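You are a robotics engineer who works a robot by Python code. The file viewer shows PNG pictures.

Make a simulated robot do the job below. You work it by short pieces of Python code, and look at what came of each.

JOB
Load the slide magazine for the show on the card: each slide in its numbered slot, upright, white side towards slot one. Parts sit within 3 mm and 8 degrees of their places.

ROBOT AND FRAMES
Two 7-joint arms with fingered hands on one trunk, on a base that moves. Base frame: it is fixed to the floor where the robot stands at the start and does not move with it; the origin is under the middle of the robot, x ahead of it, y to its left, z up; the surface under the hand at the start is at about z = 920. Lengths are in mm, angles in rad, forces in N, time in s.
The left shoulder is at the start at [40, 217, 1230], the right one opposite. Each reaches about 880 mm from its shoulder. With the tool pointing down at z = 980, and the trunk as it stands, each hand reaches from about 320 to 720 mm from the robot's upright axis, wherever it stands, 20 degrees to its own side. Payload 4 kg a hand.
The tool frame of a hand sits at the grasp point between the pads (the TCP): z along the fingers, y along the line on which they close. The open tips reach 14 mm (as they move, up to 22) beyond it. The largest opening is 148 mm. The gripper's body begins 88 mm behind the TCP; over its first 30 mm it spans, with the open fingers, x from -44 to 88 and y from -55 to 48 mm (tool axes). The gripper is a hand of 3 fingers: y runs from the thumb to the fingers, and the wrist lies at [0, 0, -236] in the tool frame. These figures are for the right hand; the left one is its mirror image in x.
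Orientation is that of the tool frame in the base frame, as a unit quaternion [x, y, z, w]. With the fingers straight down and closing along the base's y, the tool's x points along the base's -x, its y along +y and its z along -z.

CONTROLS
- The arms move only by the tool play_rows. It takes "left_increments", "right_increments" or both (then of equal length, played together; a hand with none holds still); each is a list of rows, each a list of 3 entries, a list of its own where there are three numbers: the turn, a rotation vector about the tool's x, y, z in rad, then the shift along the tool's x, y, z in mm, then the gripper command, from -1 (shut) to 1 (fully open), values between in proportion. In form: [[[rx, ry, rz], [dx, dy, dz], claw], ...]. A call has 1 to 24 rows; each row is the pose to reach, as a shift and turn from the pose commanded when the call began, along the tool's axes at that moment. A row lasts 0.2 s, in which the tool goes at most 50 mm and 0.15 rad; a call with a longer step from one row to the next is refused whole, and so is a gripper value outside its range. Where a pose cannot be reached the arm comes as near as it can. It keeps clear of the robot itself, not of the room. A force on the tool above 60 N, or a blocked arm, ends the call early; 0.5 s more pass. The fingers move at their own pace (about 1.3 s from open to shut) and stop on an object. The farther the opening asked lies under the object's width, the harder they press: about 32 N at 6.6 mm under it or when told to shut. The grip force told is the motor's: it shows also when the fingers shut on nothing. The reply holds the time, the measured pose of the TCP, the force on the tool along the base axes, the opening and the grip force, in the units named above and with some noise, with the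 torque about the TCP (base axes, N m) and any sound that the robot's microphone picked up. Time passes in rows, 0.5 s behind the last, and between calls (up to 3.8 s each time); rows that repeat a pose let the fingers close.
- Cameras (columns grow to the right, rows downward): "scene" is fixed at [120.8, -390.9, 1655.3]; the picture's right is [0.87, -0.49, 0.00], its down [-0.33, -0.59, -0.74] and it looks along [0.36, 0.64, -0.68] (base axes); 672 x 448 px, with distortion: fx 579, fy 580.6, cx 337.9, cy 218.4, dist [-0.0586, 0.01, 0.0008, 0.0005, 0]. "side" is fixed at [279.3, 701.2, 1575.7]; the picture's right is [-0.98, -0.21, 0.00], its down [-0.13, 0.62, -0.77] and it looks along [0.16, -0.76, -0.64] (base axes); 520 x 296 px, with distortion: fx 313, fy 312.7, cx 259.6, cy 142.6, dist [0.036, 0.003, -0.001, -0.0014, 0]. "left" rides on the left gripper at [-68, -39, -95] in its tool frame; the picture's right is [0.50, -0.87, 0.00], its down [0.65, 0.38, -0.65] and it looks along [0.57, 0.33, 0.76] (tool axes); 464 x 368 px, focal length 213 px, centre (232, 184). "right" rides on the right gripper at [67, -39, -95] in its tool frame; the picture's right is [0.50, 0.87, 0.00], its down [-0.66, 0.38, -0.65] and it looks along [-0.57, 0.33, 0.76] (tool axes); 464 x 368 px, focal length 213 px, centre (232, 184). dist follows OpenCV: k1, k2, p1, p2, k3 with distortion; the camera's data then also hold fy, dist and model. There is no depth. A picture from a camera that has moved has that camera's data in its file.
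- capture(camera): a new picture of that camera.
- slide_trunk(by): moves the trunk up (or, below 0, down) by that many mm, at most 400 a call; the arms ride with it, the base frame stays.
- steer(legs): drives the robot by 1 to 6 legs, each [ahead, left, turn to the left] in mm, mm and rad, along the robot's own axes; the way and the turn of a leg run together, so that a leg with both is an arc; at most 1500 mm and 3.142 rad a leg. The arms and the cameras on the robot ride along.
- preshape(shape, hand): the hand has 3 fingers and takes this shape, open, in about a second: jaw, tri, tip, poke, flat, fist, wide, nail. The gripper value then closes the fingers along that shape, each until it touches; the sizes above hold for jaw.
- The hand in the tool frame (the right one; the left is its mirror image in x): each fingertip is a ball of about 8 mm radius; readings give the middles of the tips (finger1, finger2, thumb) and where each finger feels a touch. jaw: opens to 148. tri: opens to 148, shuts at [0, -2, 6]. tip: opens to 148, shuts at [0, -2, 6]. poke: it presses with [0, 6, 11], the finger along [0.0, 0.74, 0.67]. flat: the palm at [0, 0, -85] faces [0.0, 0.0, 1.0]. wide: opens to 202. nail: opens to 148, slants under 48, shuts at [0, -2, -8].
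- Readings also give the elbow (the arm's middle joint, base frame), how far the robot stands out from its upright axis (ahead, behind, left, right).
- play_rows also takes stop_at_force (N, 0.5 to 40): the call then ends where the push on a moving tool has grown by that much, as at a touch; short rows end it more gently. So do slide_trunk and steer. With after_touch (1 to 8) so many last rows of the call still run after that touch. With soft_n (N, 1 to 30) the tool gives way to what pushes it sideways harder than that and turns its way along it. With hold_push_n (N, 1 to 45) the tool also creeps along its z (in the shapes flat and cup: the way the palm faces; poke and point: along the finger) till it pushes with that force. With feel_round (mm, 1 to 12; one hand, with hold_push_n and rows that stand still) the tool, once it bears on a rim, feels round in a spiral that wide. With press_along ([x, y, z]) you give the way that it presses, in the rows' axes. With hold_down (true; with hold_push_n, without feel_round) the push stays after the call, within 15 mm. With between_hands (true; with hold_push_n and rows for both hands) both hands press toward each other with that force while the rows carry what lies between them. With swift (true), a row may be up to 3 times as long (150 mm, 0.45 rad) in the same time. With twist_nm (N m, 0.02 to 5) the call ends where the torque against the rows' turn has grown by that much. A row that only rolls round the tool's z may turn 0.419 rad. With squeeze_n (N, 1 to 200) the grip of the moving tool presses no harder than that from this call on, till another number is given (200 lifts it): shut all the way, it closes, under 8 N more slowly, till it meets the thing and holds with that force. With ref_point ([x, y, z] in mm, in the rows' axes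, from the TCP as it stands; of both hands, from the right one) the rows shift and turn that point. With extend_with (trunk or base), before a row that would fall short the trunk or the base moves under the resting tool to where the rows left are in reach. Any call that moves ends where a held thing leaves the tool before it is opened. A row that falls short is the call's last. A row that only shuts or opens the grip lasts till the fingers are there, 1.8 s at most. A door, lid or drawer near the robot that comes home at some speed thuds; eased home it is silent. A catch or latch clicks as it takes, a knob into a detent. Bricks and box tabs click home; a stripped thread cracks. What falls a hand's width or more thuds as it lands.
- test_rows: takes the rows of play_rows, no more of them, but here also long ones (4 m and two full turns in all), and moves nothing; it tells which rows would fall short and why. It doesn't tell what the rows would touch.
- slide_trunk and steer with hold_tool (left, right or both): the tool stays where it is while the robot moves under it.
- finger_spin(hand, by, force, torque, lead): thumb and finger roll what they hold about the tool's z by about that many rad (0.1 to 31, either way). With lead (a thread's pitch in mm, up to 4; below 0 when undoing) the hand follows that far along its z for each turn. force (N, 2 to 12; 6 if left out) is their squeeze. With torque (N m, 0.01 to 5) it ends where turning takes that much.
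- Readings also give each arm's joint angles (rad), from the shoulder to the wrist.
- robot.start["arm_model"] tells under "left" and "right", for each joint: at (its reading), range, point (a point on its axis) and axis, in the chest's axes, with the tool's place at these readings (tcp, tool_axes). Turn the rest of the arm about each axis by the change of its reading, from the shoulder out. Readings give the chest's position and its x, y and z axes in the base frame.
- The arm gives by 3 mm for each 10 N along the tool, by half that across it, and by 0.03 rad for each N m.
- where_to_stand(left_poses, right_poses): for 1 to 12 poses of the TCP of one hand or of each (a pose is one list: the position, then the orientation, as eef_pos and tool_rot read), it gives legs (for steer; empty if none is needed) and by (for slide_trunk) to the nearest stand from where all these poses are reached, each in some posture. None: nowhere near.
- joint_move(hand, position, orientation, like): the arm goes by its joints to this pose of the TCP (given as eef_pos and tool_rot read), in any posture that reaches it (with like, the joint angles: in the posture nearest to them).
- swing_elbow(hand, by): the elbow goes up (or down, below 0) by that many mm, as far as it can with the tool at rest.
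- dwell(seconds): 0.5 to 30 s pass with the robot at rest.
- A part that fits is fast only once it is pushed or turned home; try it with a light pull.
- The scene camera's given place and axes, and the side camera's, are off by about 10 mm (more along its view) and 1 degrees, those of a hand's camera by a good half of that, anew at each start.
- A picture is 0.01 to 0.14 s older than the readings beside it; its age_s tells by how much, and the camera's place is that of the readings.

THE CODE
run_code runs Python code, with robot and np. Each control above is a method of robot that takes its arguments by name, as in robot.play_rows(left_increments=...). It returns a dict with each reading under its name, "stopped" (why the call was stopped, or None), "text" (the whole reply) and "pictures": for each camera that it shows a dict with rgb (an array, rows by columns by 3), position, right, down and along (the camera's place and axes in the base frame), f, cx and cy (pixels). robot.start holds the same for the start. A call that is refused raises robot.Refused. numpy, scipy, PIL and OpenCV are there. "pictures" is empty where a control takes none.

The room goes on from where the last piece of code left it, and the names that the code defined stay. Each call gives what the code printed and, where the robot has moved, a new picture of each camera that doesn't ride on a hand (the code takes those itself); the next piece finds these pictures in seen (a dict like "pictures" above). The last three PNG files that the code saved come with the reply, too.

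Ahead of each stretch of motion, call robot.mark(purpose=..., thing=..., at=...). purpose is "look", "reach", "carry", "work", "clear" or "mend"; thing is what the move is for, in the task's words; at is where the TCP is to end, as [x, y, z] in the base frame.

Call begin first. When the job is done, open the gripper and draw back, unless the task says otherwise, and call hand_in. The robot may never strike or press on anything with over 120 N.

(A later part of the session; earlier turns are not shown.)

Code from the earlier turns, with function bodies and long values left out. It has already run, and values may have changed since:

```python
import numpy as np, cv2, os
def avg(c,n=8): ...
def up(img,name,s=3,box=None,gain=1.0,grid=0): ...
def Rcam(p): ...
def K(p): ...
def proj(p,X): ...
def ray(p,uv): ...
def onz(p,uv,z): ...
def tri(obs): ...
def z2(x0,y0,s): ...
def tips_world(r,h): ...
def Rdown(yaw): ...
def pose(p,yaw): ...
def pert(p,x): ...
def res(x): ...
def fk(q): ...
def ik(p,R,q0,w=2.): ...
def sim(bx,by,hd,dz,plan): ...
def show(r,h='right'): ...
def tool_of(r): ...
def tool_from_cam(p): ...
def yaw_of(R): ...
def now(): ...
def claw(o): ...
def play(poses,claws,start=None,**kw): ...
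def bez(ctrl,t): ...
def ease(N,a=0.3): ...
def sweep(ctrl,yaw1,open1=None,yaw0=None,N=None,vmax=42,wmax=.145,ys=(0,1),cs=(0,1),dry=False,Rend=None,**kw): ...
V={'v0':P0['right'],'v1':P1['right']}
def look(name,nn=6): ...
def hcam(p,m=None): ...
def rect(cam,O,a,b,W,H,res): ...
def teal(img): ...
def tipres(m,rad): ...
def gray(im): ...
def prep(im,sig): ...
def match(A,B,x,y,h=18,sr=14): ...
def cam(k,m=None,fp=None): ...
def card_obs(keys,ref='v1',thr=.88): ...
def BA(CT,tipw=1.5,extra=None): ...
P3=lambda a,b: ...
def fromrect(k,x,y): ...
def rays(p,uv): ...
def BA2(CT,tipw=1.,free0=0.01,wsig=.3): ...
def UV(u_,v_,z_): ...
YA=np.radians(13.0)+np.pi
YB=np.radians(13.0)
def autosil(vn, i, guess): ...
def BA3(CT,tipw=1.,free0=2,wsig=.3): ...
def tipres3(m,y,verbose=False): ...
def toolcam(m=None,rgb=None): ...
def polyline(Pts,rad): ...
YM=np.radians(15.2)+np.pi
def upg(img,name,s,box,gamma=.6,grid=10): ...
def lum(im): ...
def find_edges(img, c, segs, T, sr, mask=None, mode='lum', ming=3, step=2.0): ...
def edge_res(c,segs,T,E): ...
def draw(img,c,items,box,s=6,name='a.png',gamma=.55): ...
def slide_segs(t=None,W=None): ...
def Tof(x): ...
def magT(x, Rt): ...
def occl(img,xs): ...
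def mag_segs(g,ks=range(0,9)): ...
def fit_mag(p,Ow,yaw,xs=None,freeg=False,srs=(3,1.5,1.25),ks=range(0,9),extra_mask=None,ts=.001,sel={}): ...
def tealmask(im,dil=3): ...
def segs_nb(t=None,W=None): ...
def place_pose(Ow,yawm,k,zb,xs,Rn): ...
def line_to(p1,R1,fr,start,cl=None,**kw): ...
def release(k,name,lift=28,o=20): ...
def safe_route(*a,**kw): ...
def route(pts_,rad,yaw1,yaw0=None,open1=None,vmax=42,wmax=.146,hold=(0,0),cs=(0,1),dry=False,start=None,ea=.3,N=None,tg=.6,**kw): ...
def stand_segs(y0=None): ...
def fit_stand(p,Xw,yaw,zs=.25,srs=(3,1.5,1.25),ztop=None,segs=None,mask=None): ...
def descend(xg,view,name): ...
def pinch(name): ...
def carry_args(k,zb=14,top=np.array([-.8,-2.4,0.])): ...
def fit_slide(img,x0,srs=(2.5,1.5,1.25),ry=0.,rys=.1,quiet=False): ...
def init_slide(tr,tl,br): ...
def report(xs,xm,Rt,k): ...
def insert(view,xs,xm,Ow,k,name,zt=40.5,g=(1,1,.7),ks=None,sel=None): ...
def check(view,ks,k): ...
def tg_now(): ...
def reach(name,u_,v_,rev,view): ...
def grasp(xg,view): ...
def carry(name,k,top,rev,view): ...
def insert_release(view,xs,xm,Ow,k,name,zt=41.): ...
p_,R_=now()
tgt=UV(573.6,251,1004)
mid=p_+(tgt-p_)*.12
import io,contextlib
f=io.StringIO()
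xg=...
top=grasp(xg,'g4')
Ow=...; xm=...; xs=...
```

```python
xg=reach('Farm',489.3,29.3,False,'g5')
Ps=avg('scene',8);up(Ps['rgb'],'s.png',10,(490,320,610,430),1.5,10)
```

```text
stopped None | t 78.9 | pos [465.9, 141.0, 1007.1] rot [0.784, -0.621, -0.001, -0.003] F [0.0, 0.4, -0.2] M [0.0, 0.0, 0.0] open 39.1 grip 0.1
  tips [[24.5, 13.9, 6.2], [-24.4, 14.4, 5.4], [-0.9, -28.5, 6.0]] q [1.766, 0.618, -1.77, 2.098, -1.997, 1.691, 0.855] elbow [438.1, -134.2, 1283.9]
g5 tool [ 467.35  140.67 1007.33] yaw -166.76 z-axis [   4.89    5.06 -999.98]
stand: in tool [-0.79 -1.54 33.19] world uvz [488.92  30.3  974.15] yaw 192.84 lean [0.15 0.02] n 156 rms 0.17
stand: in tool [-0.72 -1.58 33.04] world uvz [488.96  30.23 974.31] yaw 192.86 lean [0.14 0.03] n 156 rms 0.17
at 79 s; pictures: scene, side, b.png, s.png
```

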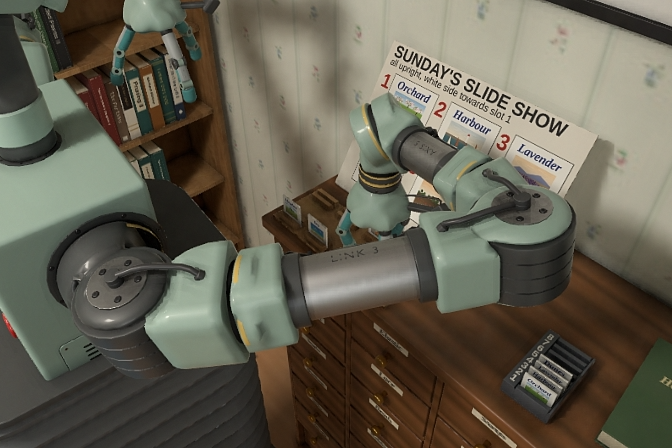

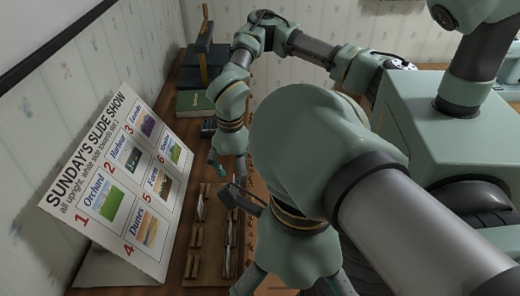

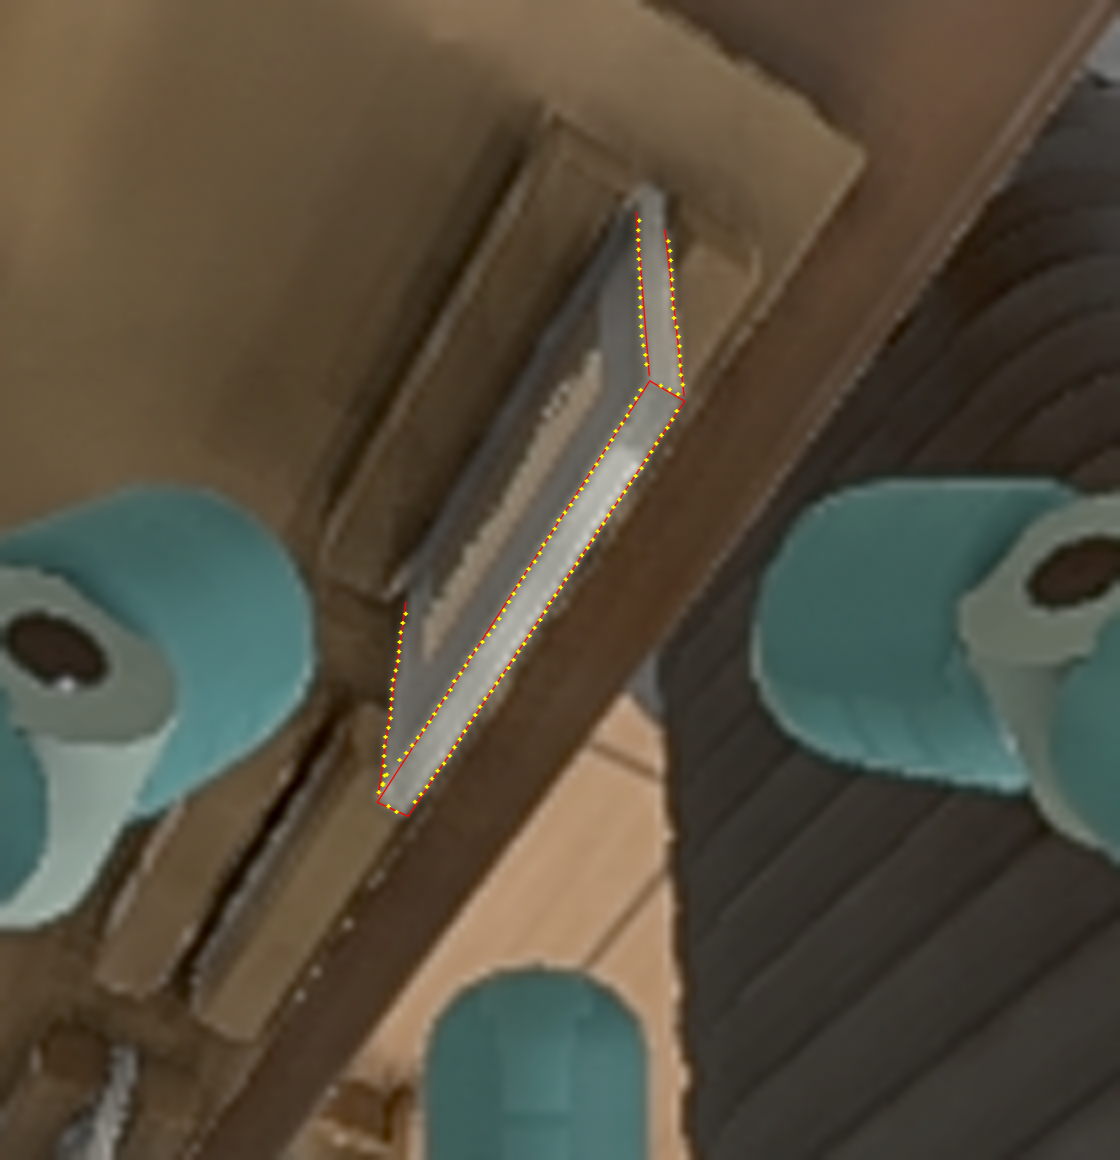

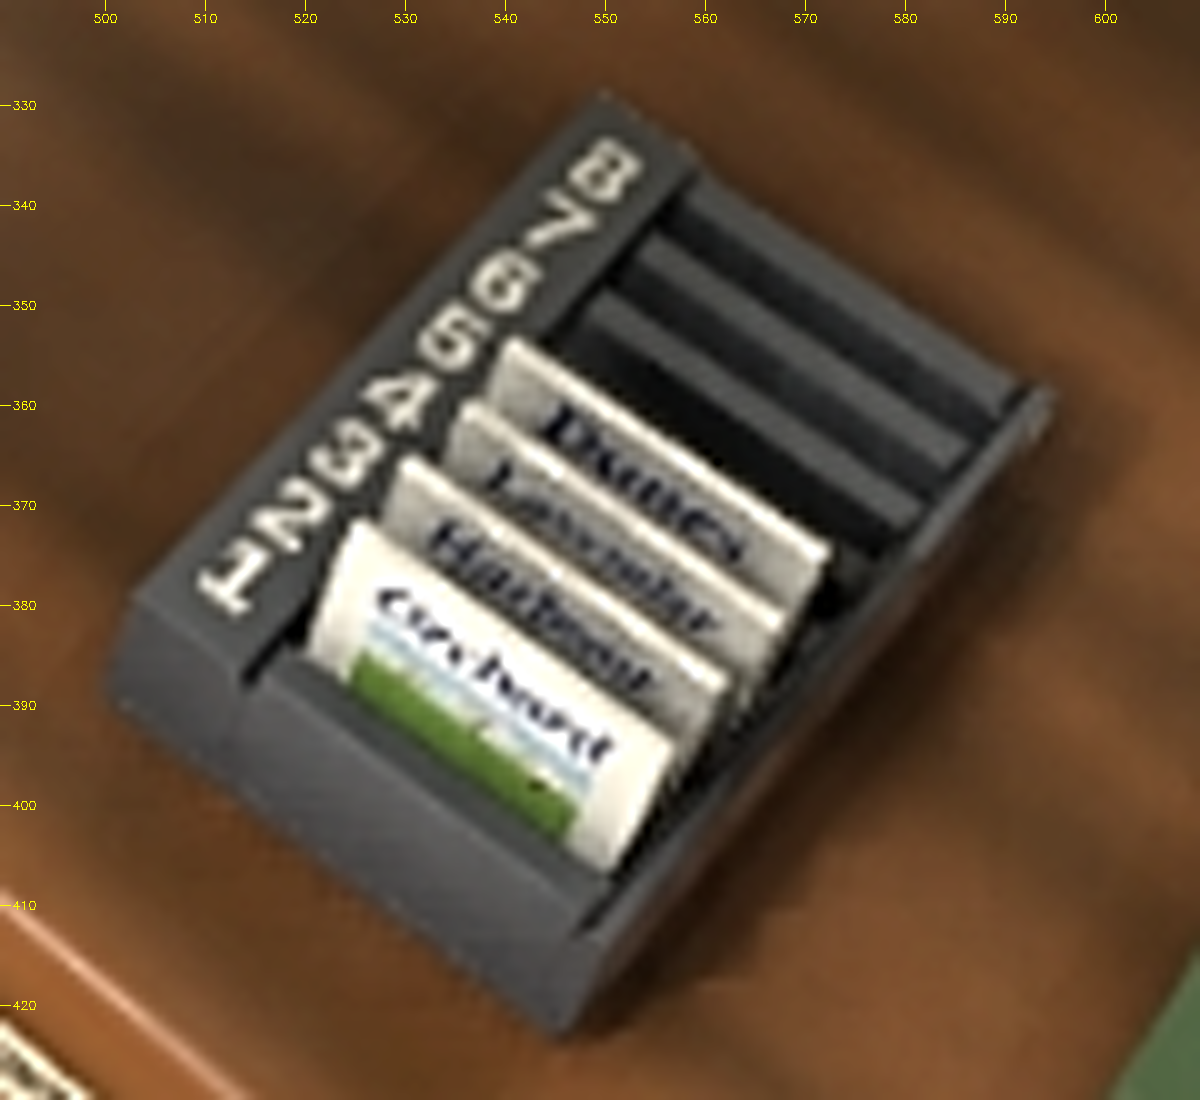

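```python
WANT=np.array([-.6,-2.5,.2])
top=grasp(xg,'g5')
if top is not None: xs,xm,Ow=carry('Farm',5,top,False,'m8')
```

```text
move [ -0.77   0.09 -32.83]
stopped None | t 80.2 | pos [464.6, 140.8, 973.5] rot [0.781, -0.624, -0.001, -0.003] F [1.0, -0.4, 0.3] M [0.0, 0.02, -0.02] open 32.0 grip 0.1
  tips [[19.2, 12.1, 6.0], [-21.5, 12.1, 6.7], [0.0, -24.3, 5.1]] q [1.698, 0.616, -1.799, 2.103, -2.061, 1.649, 0.899] elbow [442.4, -137.2, 1263.9]
g5b tool [465.37 140.53 972.32] yaw -167.35 z-axis [   4.06    4.08 -999.98]
stand: in tool [-1.58 -3.55 -0.65] world uvz [488.79  31.24 973.  ] yaw 192.78 lean [0.16 0.12] n 190 rms 0.2
err [-0.98 -1.05 -0.85]
stopped None | t 82.3 | pos [464.6, 141.1, 973.2] rot [0.781, -0.624, -0.001, -0.003] F [0.5, -0.3, 0.2] M [-0.02, -0.02, 0.0] open 1.1 grip 10.4
  tips [[6.5, 4.7, 6.4], [-4.8, 4.1, 4.6], [0.1, -9.9, 6.2]] q [1.698, 0.614, -1.799, 2.105, -2.063, 1.649, 0.901] elbow [442.6, -132.5, 1263.4]
touch [None, None, [-0.2, -4.8, 6.4]]
g5c tool [465.37 140.87 971.99] yaw -167.37 z-axis [   4.93    4.34 -999.98]
stand: in tool [-1.47 -2.52 -1.52] world uvz [487.82  31.47 973.53] yaw 193.1 lean [1.01 0.04] n 121 rms 0.28
stopped None | t 86.0 | pos [604.2, -137.8, 1024.8] rot [0.796, -0.605, -0.001, 0.0] F [-0.5, -0.2, -0.1] M [0.02, -0.02, 0.03] open 1.4 grip 10.2
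  tips [[6.4, 3.8, 4.7], [-6.5, 4.3, 5.0], [0.1, -9.9, 6.2]] q [1.902, 1.025, -1.984, 1.494, -1.932, 1.752, -0.246] elbow [352.5, -259.9, 1289.0]
[None, None, [0.4, -5.2, 6.4]]
m8 tool [ 605.74 -138.97 1025.84] yaw -164.55 z-axis [   -2.29     0.32 -1000.  ]
slide top [-2.1  -2.9  -0.87] rot deg [-3.17 -0.14  0.01] bottom [-2.23 -0.14 49.05] n [52 56 25 25 23  9  3  2  4] cost 66.3
slide top [-2.09 -2.92 -0.91] rot deg [-3.17 -0.02 -0.02] bottom [-2.11 -0.15 49.02] n [52 56 25 25 23  9  3  2  4] cost 66.5
mag in tool [-3.38 54.25 76.84] yaw 15.39 tilt [-0.01  0.01] g [ 2.78 26.19] world uvz [ 503.02 -273.18  949.13] n 162 rms 0.13
in slot frame: bottom right/mid/left, top mid
 [[ -1.51 -26.24  27.67]
 [ -1.54  -1.24  27.71]
 [ -1.57  23.76  27.75]
 [  1.33  -1.31  77.63]]
at 86 s; pictures: scene, side, b.png, a.png
```

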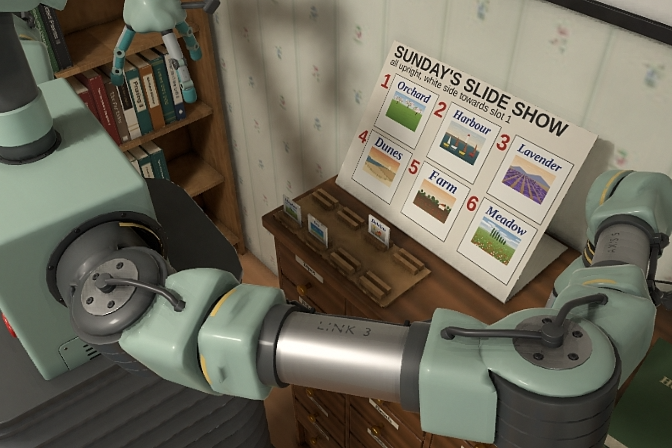

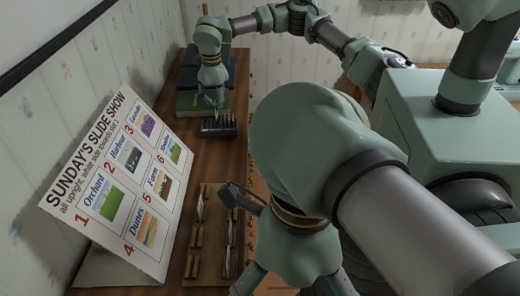

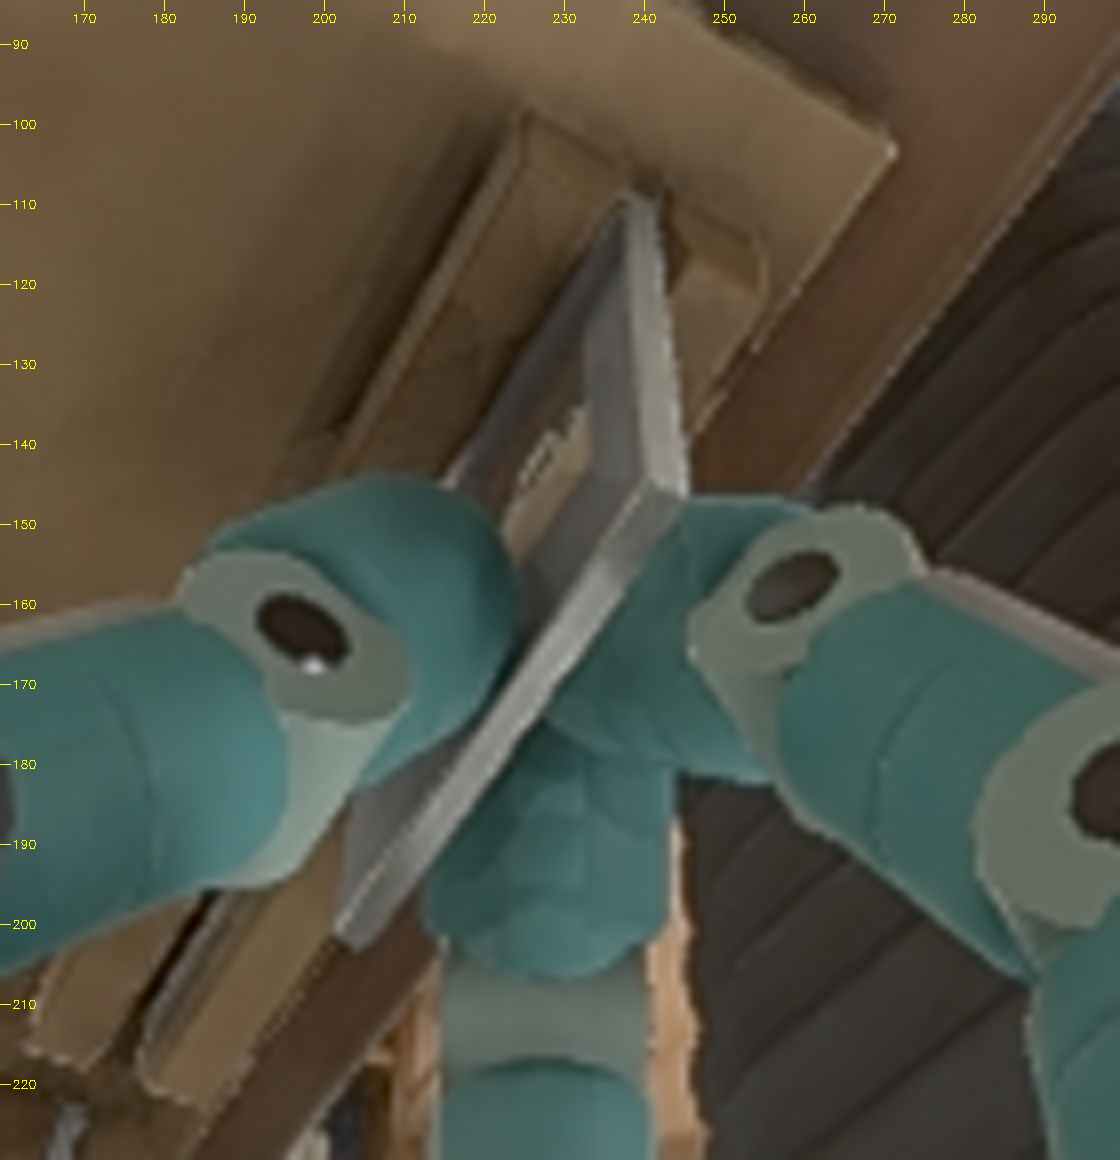

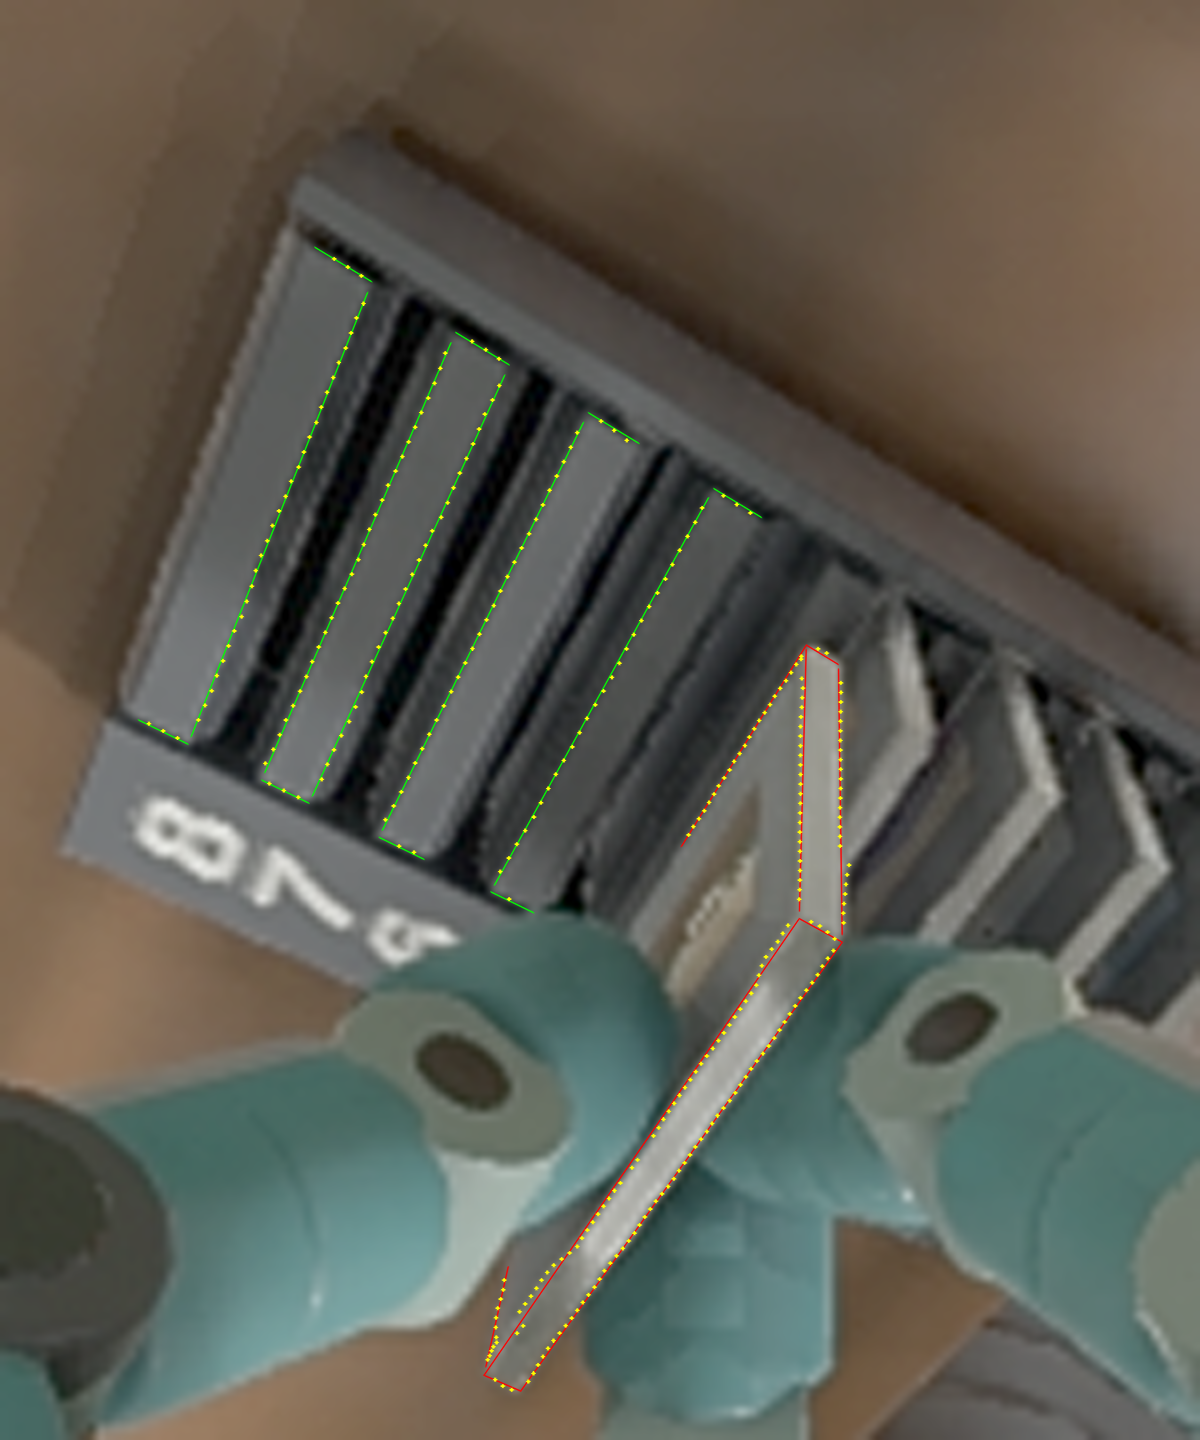

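```python
ok=insert_release('m8',xs,xm,Ow,5,'Farm',zt=40.2)
```

```text
move [ -1.58   0.91 -36.52] turn [3.29 0.08 0.07]
stopped None | t 88.3 | pos [601.3, -136.6, 988.6] rot [0.795, -0.606, 0.018, -0.021] F [1.4, -0.3, 0.5] M [0.03, -0.03, 0.01] open 1.4 grip 10.0
  tips [[6.4, 3.8, 4.7], [-6.5, 4.3, 5.0], [0.1, -9.9, 6.2]] q [1.817, 1.073, -1.951, 1.578, -1.96, 1.616, -0.136] elbow [342.8, -273.3, 1268.2]
[None, None, [0.2, -5.2, 5.9]]
m8i tool [ 601.93 -135.01  988.18] yaw -164.51 z-axis [  54.4    13.81 -998.42]
mag in tool [-1.08 53.83 37.7 ] yaw 15.33 tilt [-0.01  0.01] g [ 2.78 26.2 ] world uvz [ 503.09 -270.79  947.52] n 170 rms 0.14
slide now [-1.88 -2.74 -1.04] [-1.78 -0.04 -0.2 ]
in slot frame: bottom right/mid/left, top mid
 [[ -0.3  -24.04  -8.12]
 [ -0.45   0.96  -8.13]
 [ -0.6   25.96  -8.15]
 [ -1.7    0.98  41.85]]
ok True
stopped None | t 90.4 | pos [601.6, -136.7, 1017.5] rot [0.795, -0.606, 0.018, -0.021] F [0.3, 0.9, -0.7] M [0.0, -0.02, 0.04] open 14.4 grip 0.0
  tips [[12.8, 8.1, 5.9], [-12.7, 7.6, 6.0], [-0.1, -15.2, 6.6]] q [1.878, 1.072, -1.951, 1.573, -1.96, 1.688, -0.175] elbow [340.2, -275.0, 1279.1]
m8r tool [ 601.64 -138.05 1017.49] yaw -164.51 z-axis [  54.58   12.36 -998.43]
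at 90 s; pictures: scene, side, c.png, a.png
```

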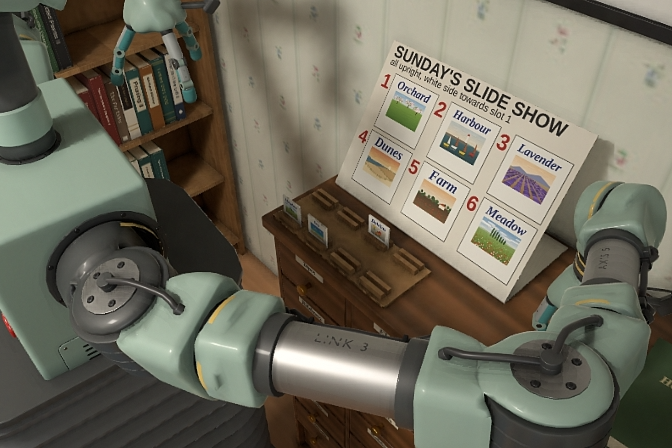

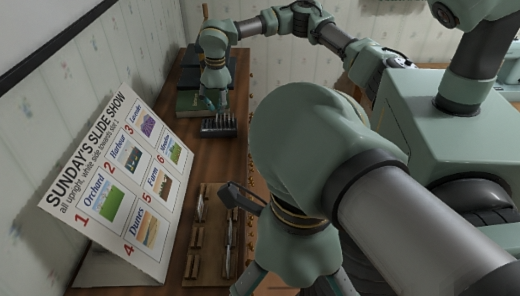

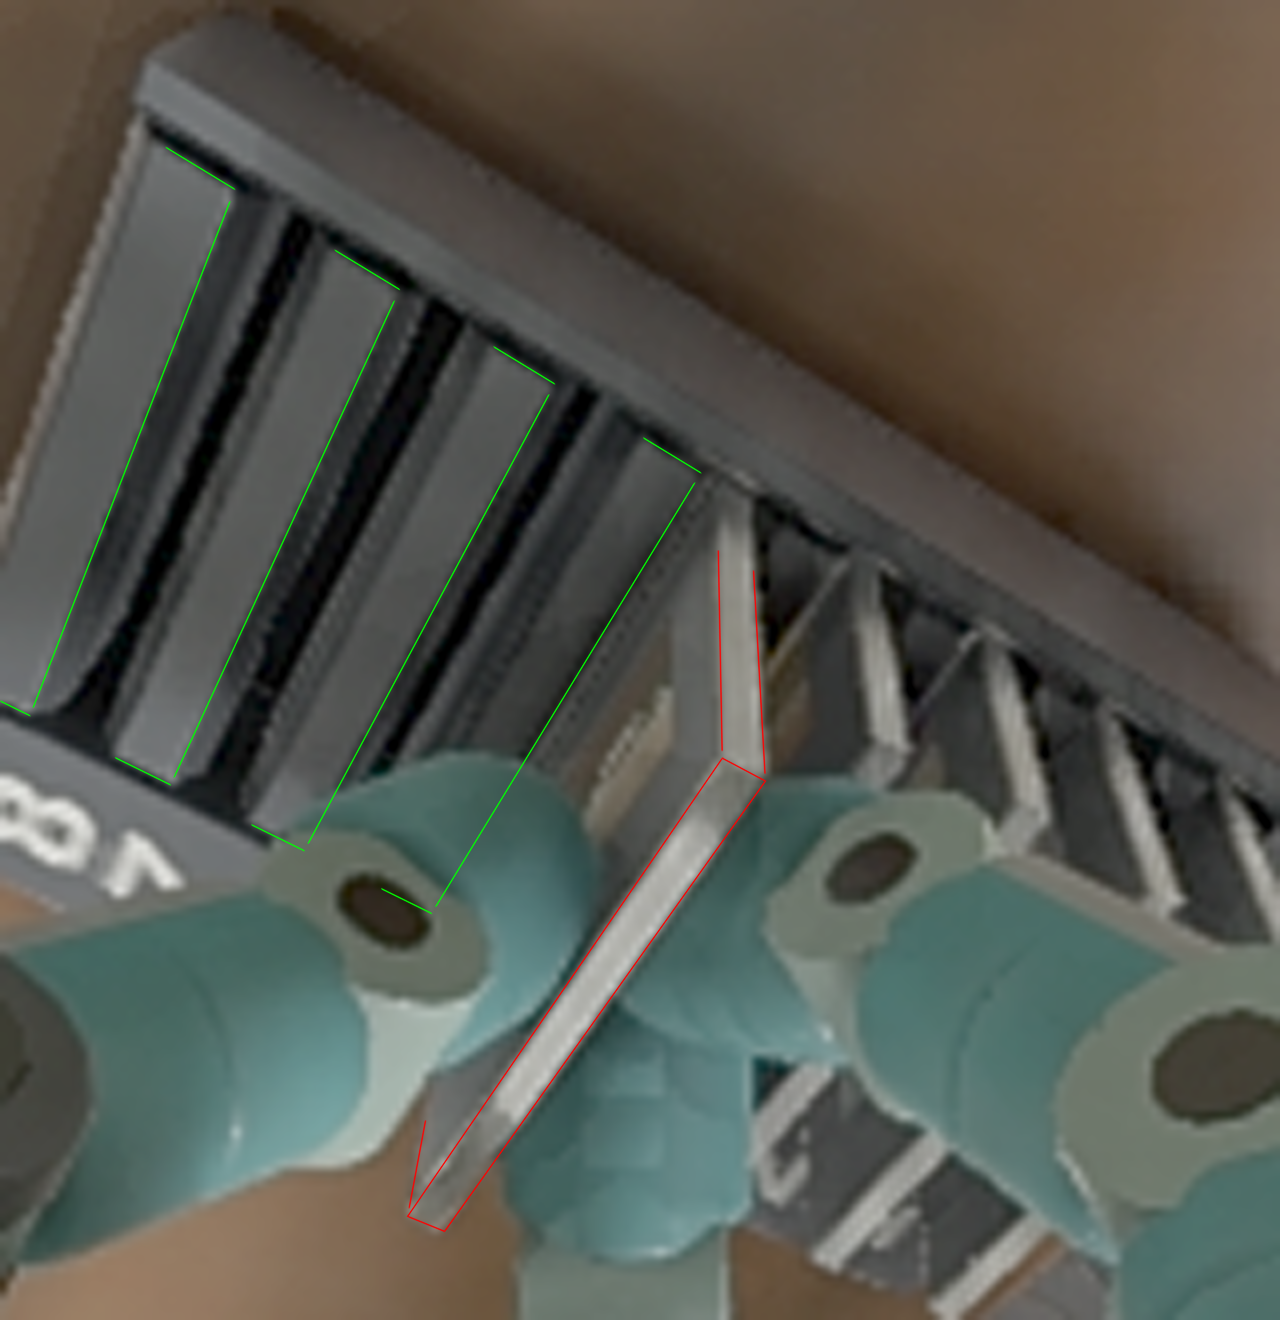

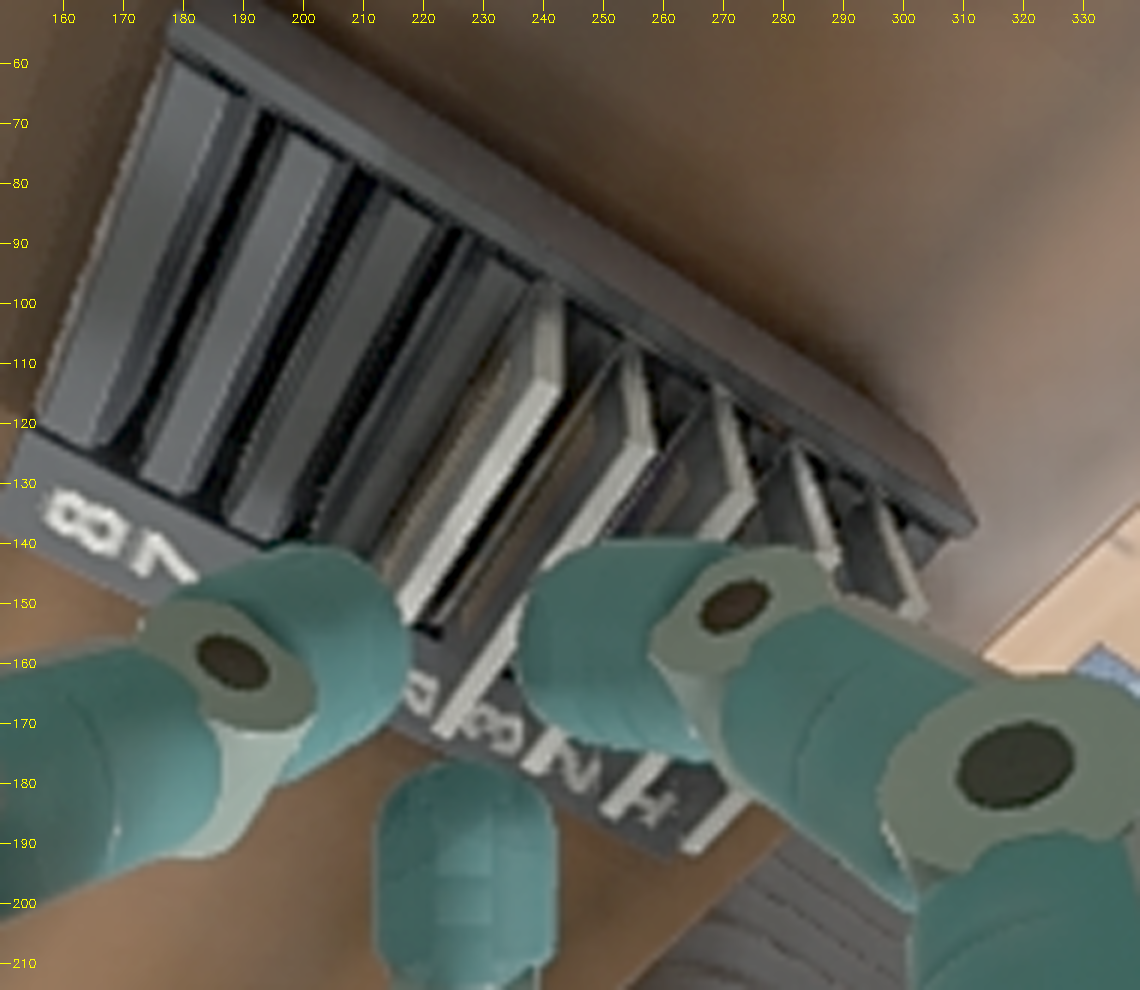

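```python
p_,R_=now();tgt=UV(488.8,251.3,1004);mid=p_+(tgt-p_)*.12;mid[2]=1026
f=io.StringIO()
with contextlib.redirect_stdout(f): route([mid,np.r_[tgt[:2],1026],tgt],[(25,40),(90,22)],YA,yaw0=YM,open1=40,cs=(.1,.6),ea=.3,hold=(0,1),tg=tg_now(),dry=True)
print(f.getvalue()[-300:])
if 'every row is in reach' in f.getvalue():
    xg=reach('Meadow',491.7,251.3,False,'g6')
    Ps=avg('scene',8);up(Ps['rgb'],'s.png',10,(490,320,610,430),1.5,10)
```

```text
193.27   -0.46]
 [ 491.09  232.83 1019.45  193.11   -0.46]
 [ 489.24  247.72 1011.9   193.     -0.46]
 [ 488.8   251.3  1004.    193.     -0.46]]
every row is in reach
right fingertips at the last pose, as now bent (base frame): [[413.0, 345.0, 998.0], [408.0, 370.0, 998.0], [433.0, 363.0, 998.0]]

stopped None | t 94.3 | pos [418.8, 358.7, 1003.8] rot [0.782, -0.623, 0.002, -0.002] F [0.7, 0.9, 0.2] M [0.0, -0.03, 0.03] open 39.9 grip 0.0
  tips [[23.9, 14.7, 6.0], [-23.3, 13.8, 6.2], [-0.3, -27.4, 5.3]] q [1.709, 0.003, -1.689, 1.73, -1.99, 1.724, 1.1] elbow [461.8, 85.2, 1277.2]
g6 tool [ 419.16  359.01 1004.03] yaw -167.1 z-axis [   6.56   -2.23 -999.98]
stand: in tool [ 0.75 -0.09 29.95] world uvz [490.76 252.08 974.08] yaw 192.97 lean [-0.5   0.04] n 150 rms 0.27
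stand: in tool [ 0.83 -0.15 29.72] world uvz [490.82 252.01 974.31] yaw 192.99 lean [-0.55  0.04] n 151 rms 0.26
at 94 s; pictures: scene, side, b.png, s.png
```

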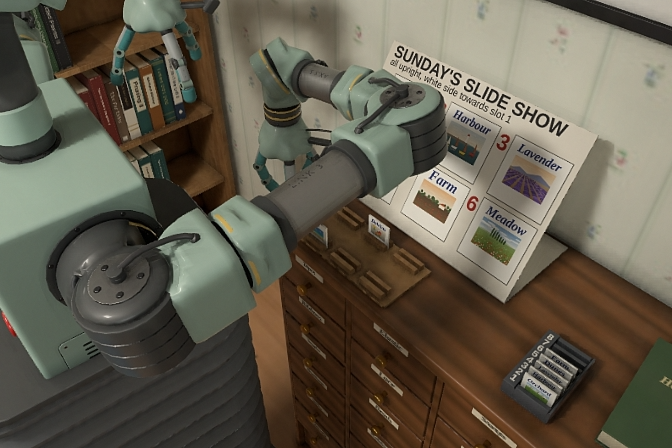

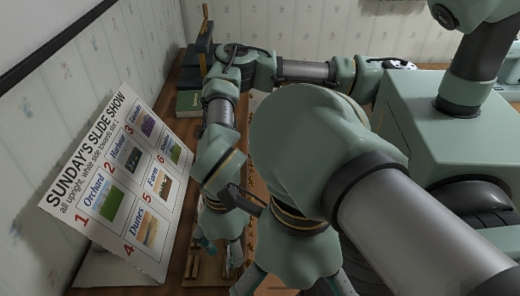

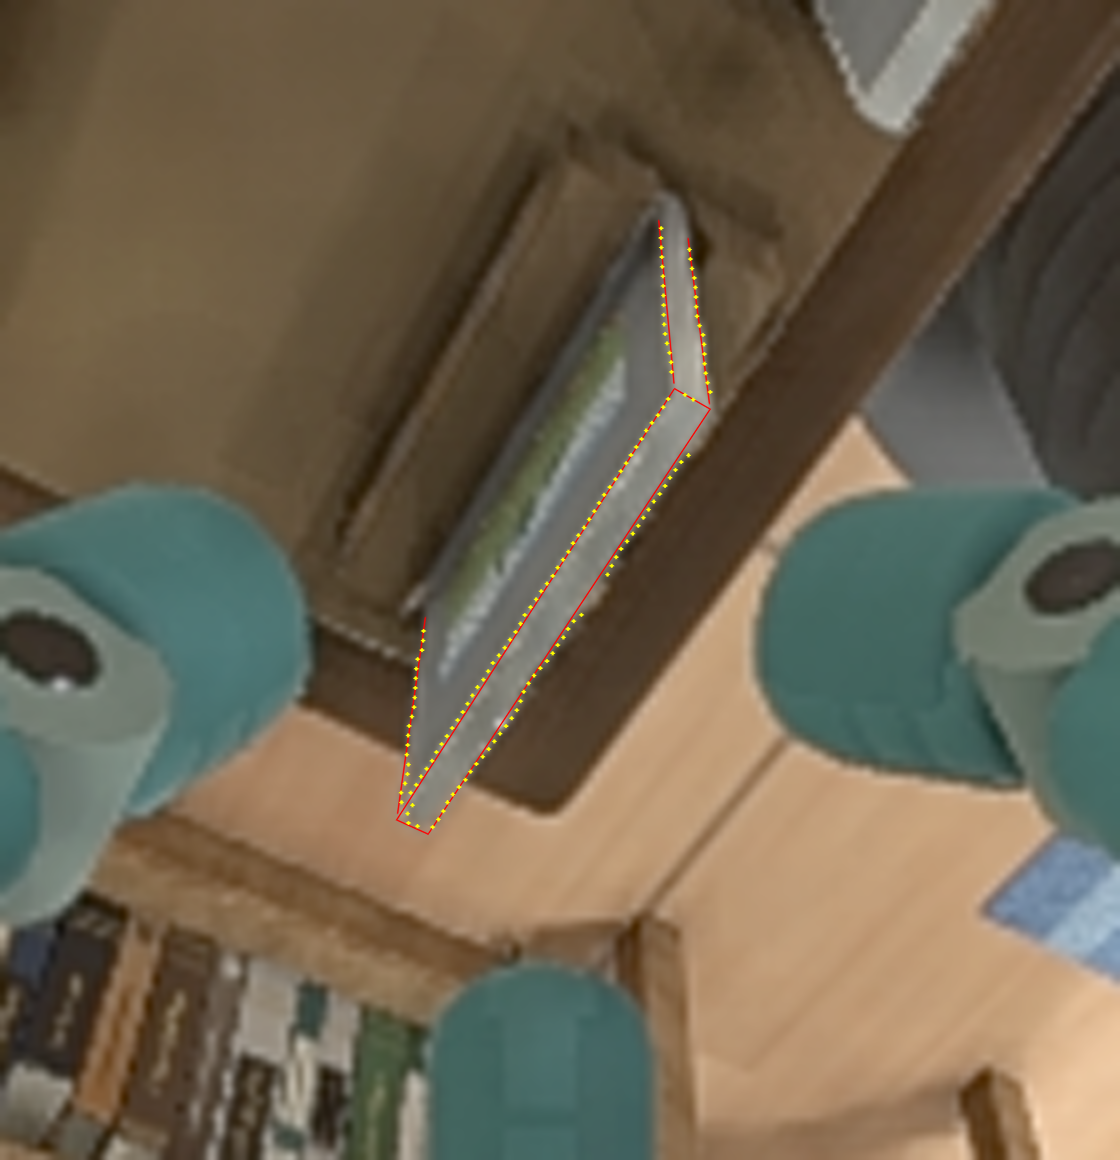

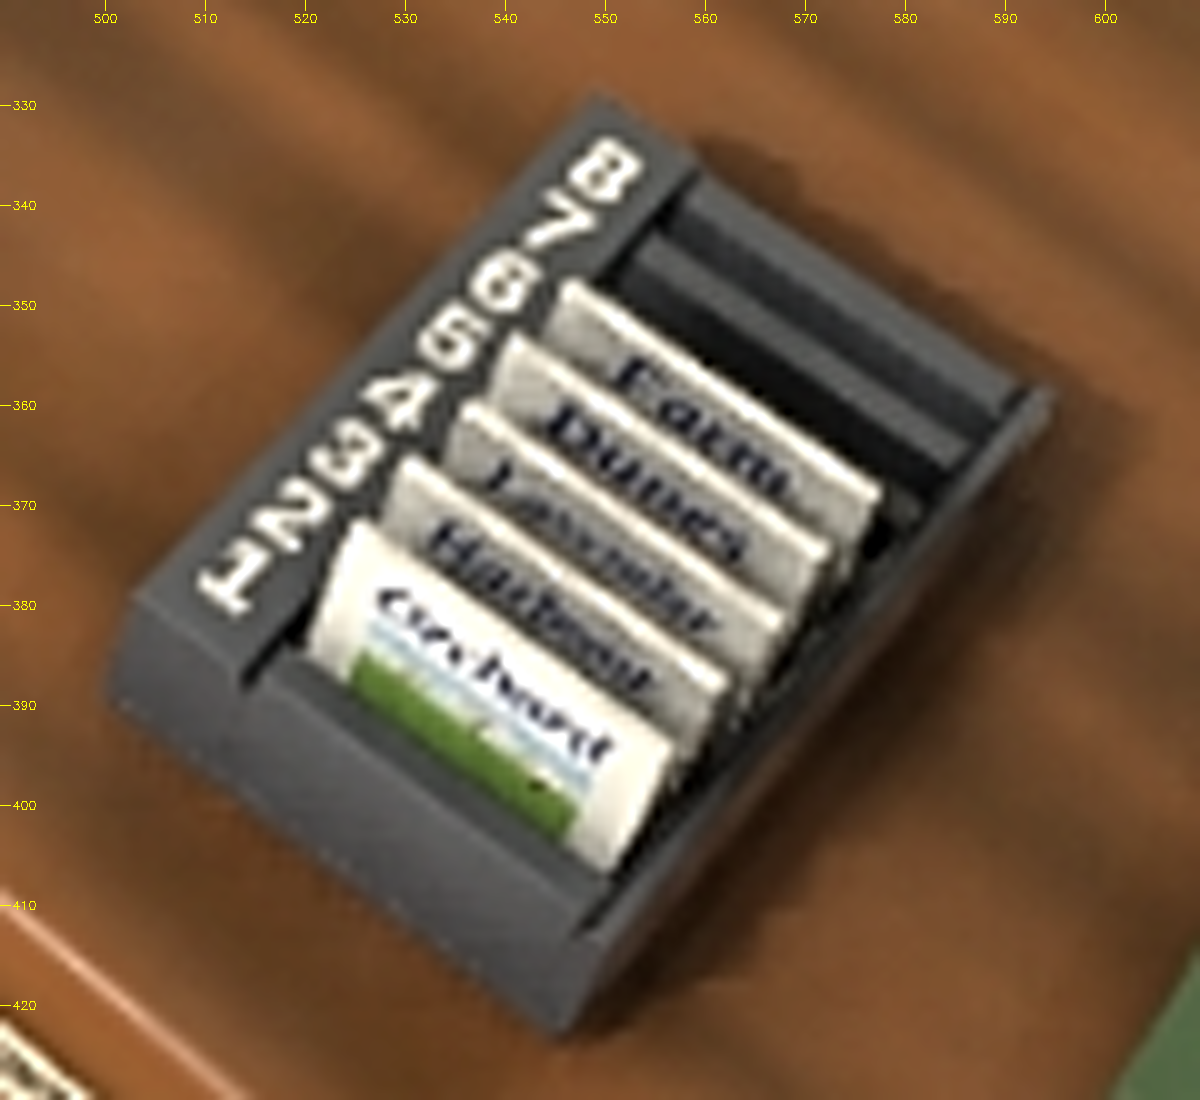

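```python
top=grasp(xg,'g6')
if top is not None: xs,xm,Ow=carry('Meadow',6,top,False,'m9')
```

```text
move [ -1.78  -1.99 -29.52]
stopped None | t 96.5 | pos [415.5, 356.8, 975.1] rot [0.782, -0.623, -0.002, 0.0] F [1.4, -0.5, -0.3] M [0.02, -0.02, 0.06] open 31.0 grip 0.0
  tips [[20.8, 12.0, 6.0], [-21.4, 11.7, 6.1], [-0.6, -24.2, 6.5]] q [1.653, 0.009, -1.721, 1.74, -2.026, 1.686, 1.124] elbow [462.4, 79.4, 1255.6]
g6b tool [417.97 355.28 974.45] yaw -167.05 z-axis [  -2.34    2.26 -999.99]
stand: in tool [-1.03 -2.71  0.19] world uvz [491.21 250.62 974.26] yaw 193.04 lean [-0.42  0.06] n 189 rms 0.23
err [-0.43 -0.21 -0.01]
stopped None | t 98.2 | pos [415.4, 356.7, 974.9] rot [0.782, -0.623, -0.001, 0.0] F [-0.1, -0.4, -0.1] M [-0.01, 0.01, -0.01] open 0.0 grip 9.7
  tips [[7.4, 5.8, 6.9], [-5.6, 5.6, 6.1], [0.5, -8.8, 6.9]] q [1.653, 0.009, -1.721, 1.74, -2.028, 1.686, 1.126] elbow [462.4, 79.4, 1255.6]
touch [[5.2, 1.8, 5.6], [-4.3, 2.3, 5.3], [0.5, -3.2, 6.6]]
g6c tool [417.9  355.09 974.24] yaw -167.07 z-axis [   -2.25     2.15 -1000.  ]
stand: in tool [ 0.01 -2.81 -3.08] world uvz [491.19 249.39 977.32] yaw 192.88 lean [0.34 0.03] n 114 rms 0.25
stopped None | t 103.7 | pos [616.1, -130.1, 1023.8] rot [0.795, -0.606, 0.0, 0.001] F [0.0, -0.6, 0.2] M [0.01, 0.0, 0.01] open 0.1 grip 10.2
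  tips [[5.8, 4.8, 4.9], [-6.4, 4.6, 4.5], [0.5, -8.8, 6.9]] q [1.881, 0.986, -1.969, 1.447, -1.929, 1.752, -0.251] elbow [363.8, -248.0, 1289.3]
[[2.8, 2.8, 5.9], [-3.6, 1.4, 6.5], [-0.1, -3.4, 5.5]]
m9 tool [ 619.01 -130.83 1022.77] yaw -164.61 z-axis [   1.05   -3.08 -999.99]
slide top [-1.67 -1.68  0.01] rot deg [-3.23 -0.89 -0.21] bottom [-2.44  1.15 49.93] n [55 53 24 23 23  6  3  2  3] cost 65.5
slide top [-2.07 -1.49  0.52] rot deg [-3.12 -0.22 -0.31] bottom [-2.25  1.24 50.44] n [55 53 24 23 23  6  3  2  3] cost 73.4
mag in tool [ 0.13 68.1  74.93] yaw 15.32 tilt [-0.01  0.  ] g [ 2.83 26.2 ] world uvz [ 504.28 -272.58  947.83] n 124 rms 0.15
in slot frame: bottom right/mid/left, top mid
 [[ -2.99 -22.46  24.47]
 [ -3.15   2.53  24.49]
 [ -3.31  27.53  24.51]
 [ -0.44   2.51  74.42]]
at 104 s; pictures: scene, side, b.png, a.png
```

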